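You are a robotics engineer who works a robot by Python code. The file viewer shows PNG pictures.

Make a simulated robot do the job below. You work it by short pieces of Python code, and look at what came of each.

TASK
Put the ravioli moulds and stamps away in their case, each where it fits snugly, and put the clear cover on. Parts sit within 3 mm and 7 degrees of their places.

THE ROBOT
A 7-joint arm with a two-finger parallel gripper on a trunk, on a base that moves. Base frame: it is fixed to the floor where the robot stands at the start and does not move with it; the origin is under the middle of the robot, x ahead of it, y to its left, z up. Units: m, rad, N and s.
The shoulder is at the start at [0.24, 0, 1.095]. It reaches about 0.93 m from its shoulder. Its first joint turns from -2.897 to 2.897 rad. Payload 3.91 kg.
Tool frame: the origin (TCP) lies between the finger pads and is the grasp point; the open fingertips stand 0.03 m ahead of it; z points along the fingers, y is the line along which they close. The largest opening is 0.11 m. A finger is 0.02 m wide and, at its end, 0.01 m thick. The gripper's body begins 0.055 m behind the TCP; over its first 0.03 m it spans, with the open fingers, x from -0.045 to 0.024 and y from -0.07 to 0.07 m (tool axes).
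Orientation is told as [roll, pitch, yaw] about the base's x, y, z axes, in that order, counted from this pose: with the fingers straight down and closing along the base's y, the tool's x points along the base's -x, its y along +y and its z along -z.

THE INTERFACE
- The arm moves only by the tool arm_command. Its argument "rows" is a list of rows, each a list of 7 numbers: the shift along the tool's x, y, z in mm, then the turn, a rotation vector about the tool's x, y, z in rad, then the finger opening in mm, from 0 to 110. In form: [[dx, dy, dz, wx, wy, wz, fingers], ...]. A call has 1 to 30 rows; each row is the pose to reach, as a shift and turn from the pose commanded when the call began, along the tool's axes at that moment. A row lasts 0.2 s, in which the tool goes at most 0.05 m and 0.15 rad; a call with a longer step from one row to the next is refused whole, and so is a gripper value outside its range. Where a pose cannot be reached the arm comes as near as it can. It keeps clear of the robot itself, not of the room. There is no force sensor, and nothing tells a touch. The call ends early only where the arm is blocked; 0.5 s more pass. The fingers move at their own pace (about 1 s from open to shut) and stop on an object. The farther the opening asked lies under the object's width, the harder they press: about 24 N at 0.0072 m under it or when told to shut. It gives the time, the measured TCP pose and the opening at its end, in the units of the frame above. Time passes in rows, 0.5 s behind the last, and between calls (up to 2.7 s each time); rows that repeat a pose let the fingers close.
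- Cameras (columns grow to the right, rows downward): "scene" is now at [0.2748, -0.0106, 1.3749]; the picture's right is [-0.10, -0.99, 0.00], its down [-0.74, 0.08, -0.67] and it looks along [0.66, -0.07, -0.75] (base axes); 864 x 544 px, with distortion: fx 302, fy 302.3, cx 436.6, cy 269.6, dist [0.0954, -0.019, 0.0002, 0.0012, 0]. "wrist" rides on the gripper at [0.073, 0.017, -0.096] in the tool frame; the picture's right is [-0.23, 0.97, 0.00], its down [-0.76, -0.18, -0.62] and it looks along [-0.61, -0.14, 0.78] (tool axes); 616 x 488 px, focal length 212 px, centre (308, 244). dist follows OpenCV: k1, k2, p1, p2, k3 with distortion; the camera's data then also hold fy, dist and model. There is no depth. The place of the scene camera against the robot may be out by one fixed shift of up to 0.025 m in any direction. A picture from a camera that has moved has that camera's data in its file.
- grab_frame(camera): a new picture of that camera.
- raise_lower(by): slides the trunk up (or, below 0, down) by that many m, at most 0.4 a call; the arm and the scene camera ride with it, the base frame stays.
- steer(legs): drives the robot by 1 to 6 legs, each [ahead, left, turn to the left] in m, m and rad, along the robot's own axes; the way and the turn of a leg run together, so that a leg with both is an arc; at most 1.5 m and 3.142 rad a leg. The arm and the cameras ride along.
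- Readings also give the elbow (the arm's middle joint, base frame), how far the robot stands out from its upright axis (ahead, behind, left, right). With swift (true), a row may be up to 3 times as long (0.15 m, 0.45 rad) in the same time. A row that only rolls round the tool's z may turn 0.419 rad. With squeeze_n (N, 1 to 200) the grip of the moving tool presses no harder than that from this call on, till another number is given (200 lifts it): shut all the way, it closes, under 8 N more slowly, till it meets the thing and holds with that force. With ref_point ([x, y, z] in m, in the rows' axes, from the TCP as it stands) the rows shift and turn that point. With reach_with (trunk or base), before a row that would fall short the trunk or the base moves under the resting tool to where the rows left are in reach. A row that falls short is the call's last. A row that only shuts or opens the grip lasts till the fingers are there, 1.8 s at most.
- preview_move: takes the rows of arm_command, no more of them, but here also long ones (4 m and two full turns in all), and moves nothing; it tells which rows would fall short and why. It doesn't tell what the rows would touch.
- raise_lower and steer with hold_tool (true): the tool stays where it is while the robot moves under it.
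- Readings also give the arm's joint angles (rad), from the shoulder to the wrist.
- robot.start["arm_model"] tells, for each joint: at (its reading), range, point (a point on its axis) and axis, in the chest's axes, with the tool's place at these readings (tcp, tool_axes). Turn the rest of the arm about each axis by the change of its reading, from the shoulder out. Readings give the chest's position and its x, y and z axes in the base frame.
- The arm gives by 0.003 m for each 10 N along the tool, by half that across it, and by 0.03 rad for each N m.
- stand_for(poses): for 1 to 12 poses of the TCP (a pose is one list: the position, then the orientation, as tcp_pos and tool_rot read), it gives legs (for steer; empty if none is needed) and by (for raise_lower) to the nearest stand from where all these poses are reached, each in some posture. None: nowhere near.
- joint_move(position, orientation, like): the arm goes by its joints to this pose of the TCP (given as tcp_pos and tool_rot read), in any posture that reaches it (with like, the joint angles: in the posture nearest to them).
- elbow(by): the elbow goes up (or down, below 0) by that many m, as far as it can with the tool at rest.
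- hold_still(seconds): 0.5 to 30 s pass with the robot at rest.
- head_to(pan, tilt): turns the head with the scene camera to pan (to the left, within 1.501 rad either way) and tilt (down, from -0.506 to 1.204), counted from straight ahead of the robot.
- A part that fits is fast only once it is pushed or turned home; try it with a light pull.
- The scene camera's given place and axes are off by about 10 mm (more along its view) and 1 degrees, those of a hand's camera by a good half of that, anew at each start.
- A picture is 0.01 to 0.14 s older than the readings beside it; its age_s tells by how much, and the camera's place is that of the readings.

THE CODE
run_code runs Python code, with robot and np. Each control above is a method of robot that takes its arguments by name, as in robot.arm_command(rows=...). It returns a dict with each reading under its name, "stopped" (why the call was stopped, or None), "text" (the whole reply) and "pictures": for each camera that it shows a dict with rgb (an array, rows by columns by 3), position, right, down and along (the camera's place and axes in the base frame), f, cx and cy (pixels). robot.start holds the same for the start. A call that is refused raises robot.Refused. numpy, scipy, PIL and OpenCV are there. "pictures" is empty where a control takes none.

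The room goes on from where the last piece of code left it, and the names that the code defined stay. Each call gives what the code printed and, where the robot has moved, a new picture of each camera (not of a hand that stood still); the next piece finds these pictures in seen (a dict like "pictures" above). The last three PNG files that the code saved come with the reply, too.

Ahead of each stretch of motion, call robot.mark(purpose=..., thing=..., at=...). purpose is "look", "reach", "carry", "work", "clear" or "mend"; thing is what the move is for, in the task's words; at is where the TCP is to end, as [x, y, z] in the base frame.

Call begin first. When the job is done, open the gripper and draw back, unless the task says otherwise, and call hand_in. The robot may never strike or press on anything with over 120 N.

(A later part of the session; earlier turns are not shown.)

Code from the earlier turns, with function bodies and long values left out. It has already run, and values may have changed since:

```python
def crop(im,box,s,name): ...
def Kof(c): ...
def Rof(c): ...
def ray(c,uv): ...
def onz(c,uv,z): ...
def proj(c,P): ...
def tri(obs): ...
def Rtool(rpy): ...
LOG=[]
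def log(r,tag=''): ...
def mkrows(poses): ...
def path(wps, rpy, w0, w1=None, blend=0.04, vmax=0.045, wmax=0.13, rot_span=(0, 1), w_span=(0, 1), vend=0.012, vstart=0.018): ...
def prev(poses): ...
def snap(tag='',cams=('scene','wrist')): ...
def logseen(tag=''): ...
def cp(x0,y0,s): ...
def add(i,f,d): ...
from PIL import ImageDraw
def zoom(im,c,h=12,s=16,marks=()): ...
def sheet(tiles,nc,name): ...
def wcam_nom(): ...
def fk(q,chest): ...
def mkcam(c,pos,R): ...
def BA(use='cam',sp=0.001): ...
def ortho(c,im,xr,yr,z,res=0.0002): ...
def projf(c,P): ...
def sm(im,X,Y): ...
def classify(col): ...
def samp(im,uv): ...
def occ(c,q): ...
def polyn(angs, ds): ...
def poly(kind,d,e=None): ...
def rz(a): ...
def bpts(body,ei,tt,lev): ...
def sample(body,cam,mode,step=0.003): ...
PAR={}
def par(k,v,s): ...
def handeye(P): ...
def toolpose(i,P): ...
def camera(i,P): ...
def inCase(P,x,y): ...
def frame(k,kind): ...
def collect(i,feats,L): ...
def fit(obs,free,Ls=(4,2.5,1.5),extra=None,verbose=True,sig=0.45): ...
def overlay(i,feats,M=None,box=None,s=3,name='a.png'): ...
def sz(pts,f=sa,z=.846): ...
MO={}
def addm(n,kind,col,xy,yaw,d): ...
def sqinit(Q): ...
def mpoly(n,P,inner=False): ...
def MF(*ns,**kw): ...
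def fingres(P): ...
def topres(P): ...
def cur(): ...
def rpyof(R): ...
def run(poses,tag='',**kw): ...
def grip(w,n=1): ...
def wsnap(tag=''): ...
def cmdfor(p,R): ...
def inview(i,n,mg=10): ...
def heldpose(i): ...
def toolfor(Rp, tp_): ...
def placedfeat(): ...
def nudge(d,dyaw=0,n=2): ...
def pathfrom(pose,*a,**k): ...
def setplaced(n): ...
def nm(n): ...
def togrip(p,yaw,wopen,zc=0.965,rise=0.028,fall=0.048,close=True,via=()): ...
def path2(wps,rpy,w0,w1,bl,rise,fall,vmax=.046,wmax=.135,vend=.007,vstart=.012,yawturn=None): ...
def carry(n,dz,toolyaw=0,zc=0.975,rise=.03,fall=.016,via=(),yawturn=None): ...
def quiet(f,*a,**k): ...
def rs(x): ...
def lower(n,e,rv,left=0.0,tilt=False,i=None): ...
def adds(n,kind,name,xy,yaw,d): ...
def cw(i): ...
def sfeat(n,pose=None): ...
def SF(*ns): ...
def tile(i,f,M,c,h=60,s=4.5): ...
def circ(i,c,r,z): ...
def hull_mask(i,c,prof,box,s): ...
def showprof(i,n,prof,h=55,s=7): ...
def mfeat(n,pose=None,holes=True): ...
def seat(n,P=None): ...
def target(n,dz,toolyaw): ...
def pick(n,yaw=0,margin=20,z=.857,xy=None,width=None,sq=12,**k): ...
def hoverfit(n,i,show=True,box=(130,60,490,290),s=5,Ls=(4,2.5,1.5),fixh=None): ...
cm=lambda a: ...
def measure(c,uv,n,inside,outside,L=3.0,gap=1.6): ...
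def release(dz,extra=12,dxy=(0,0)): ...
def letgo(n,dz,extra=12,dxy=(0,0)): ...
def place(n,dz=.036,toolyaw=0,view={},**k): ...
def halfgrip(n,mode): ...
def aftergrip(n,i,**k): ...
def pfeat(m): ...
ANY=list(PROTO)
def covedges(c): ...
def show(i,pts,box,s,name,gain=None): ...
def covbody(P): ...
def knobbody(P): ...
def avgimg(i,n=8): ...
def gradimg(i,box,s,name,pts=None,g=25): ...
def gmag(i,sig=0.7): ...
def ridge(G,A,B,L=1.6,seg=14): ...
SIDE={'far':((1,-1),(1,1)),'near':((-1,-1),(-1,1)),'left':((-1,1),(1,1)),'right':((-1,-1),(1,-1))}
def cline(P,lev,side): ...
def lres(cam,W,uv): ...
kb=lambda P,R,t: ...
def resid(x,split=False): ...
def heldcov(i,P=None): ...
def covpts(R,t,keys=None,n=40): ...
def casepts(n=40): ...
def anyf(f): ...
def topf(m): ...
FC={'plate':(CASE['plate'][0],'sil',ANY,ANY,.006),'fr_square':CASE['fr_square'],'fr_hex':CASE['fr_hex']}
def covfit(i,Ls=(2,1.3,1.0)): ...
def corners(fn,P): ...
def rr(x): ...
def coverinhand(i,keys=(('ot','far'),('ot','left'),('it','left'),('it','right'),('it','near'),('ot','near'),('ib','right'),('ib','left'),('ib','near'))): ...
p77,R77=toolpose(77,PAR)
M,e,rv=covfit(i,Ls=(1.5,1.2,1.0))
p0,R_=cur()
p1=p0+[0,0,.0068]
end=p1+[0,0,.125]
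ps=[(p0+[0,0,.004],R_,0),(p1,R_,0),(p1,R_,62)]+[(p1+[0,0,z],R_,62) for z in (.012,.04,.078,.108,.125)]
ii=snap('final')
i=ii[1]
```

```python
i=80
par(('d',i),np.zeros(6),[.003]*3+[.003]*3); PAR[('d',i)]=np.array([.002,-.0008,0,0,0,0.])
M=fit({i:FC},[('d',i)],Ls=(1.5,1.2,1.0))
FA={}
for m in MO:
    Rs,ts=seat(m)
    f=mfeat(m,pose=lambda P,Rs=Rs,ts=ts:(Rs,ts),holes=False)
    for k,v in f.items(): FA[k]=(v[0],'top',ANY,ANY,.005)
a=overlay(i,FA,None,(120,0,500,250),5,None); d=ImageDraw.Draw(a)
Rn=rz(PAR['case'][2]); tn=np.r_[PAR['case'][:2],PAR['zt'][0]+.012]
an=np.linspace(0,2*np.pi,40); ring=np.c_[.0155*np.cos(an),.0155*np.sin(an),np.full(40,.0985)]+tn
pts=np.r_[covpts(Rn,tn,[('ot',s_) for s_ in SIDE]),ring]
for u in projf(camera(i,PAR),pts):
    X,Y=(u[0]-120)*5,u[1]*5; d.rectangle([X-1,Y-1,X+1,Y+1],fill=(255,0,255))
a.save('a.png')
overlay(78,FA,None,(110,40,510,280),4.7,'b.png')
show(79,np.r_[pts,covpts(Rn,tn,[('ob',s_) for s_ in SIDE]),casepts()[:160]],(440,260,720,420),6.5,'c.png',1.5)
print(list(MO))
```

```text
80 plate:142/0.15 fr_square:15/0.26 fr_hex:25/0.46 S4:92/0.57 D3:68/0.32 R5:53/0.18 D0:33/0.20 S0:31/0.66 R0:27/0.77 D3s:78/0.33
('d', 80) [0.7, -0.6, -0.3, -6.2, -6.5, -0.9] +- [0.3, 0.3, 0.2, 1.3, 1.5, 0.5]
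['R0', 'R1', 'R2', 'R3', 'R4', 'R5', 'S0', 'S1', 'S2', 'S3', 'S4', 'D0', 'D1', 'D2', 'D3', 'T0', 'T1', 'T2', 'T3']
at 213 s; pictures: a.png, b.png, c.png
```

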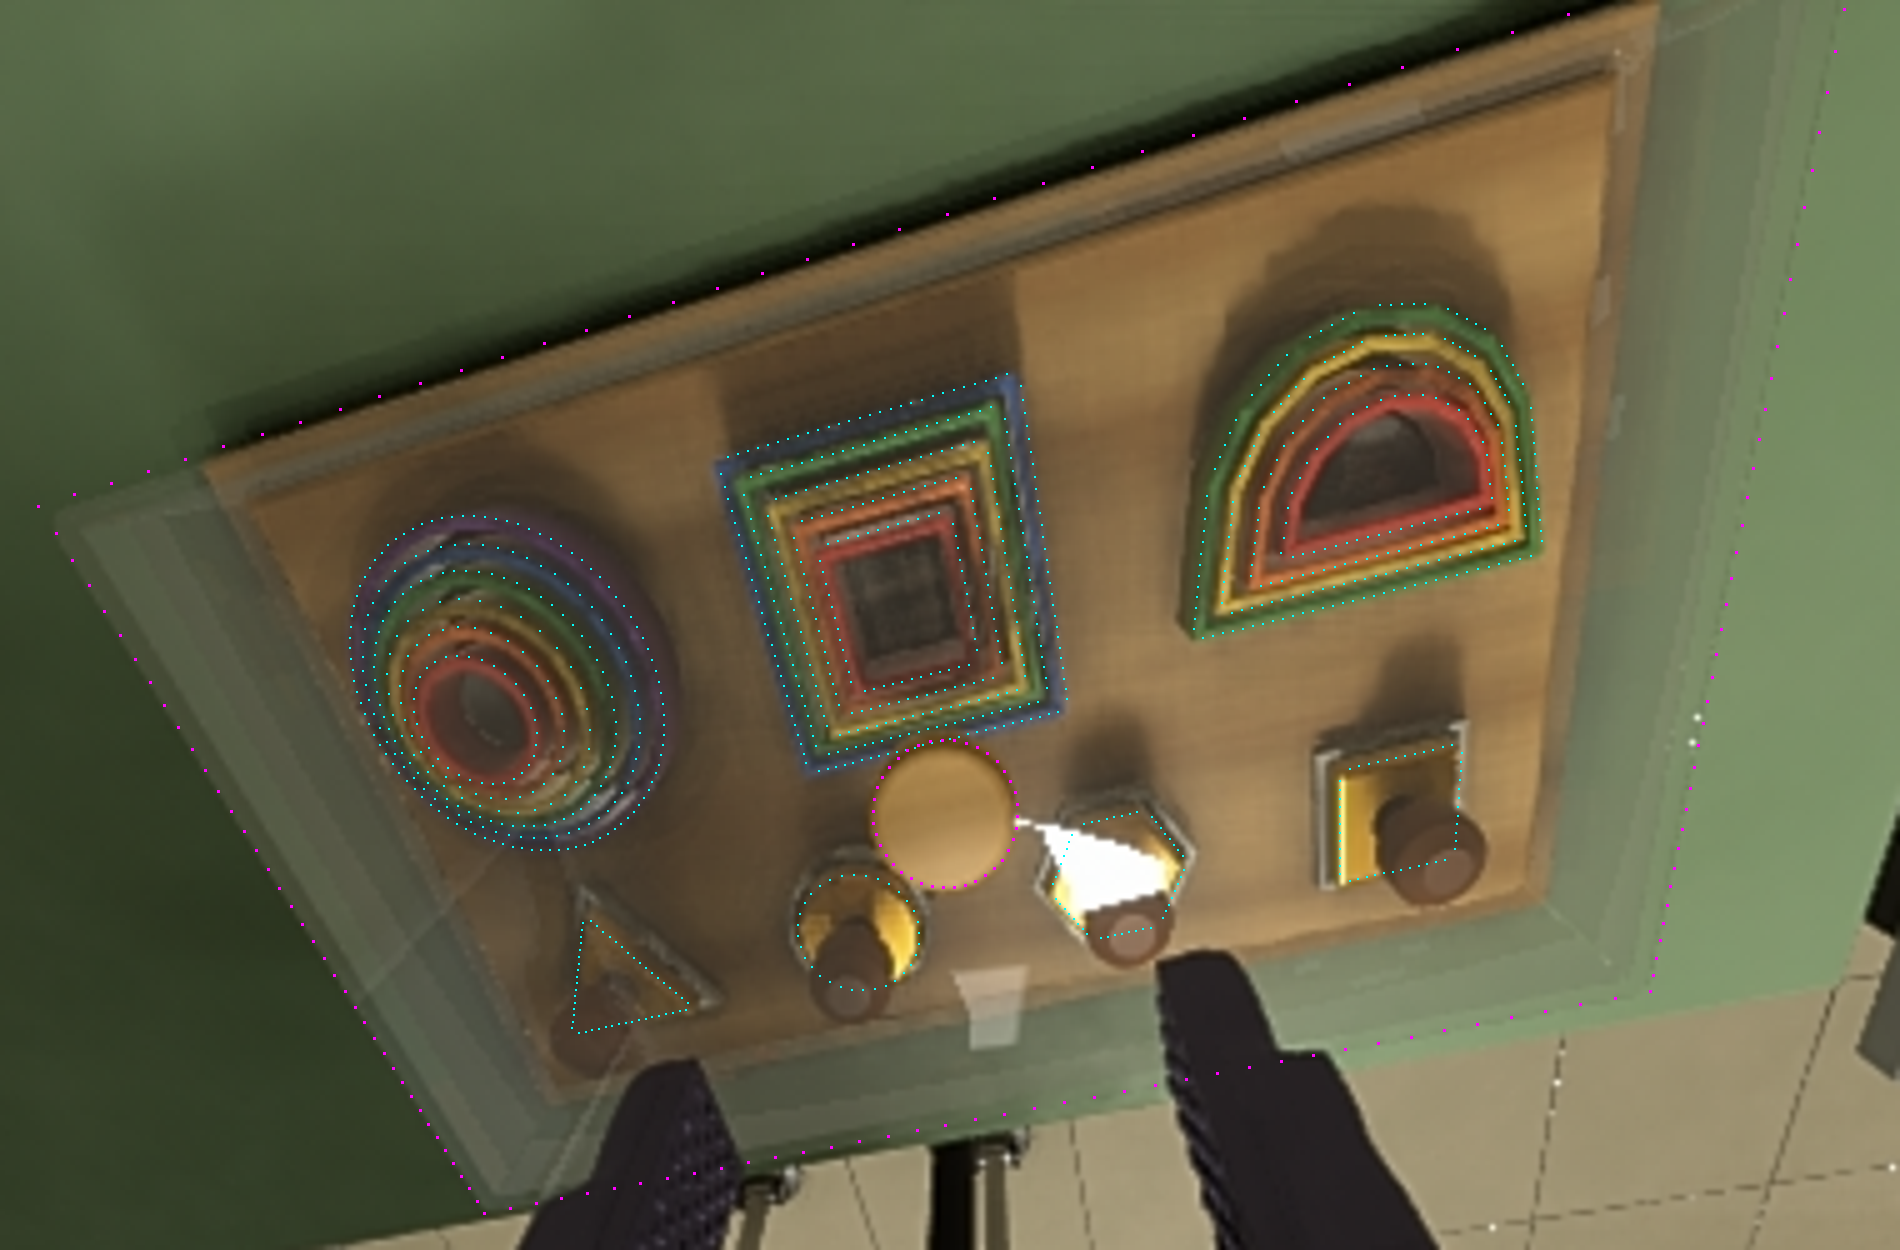

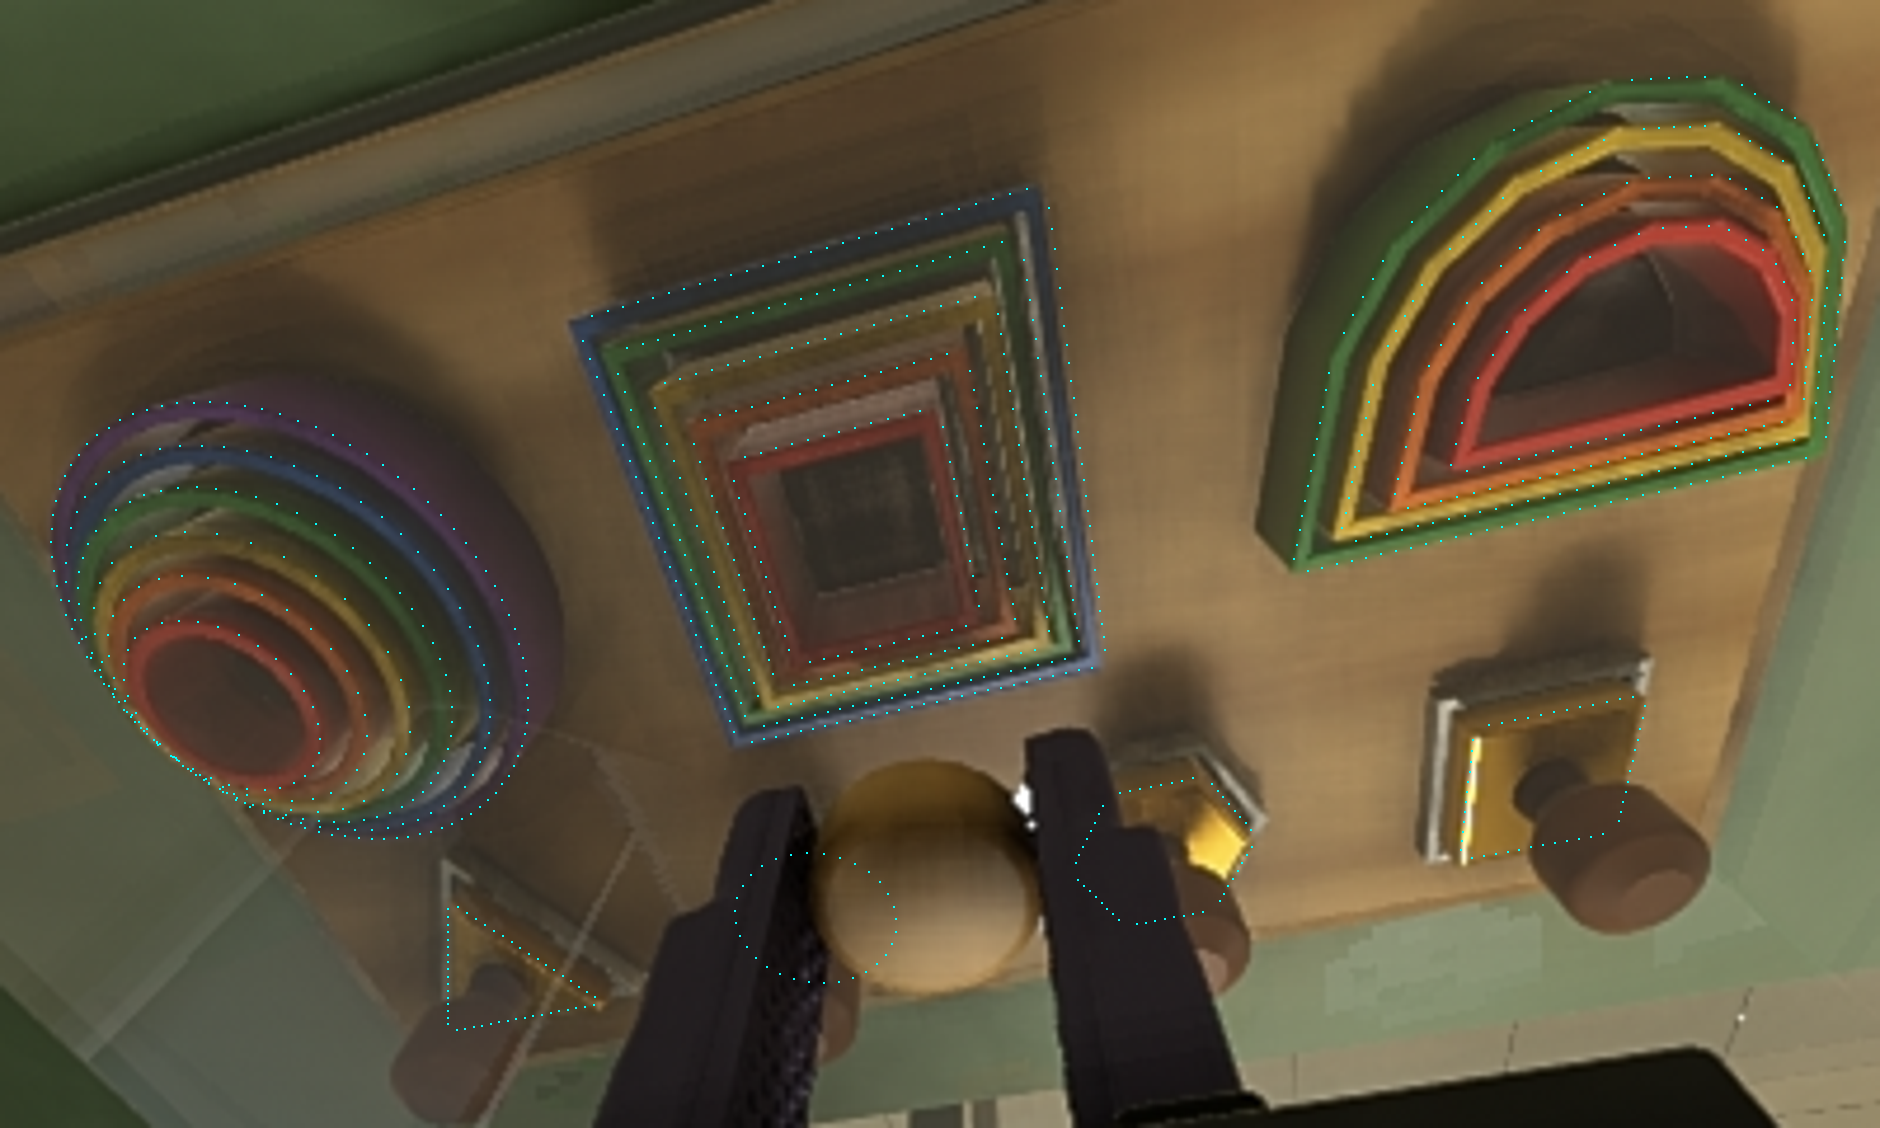

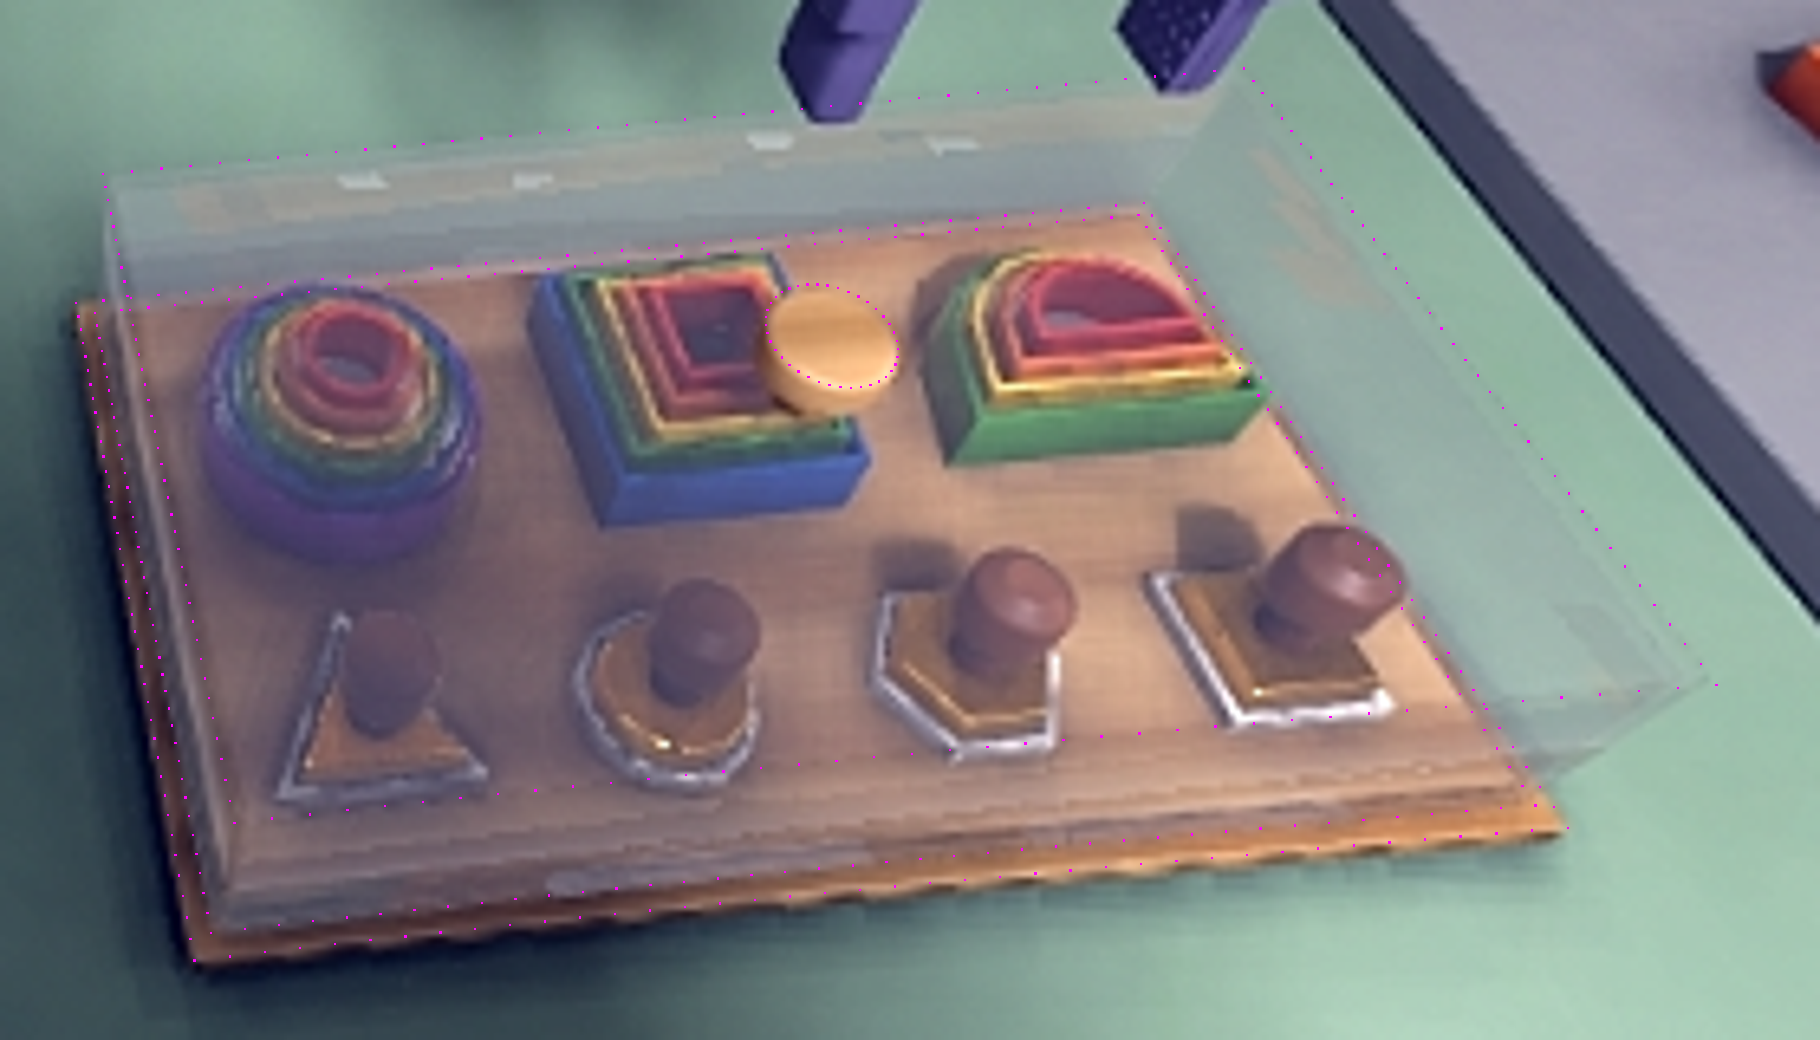

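Request:
hand_in()

```text
Handed in.
```

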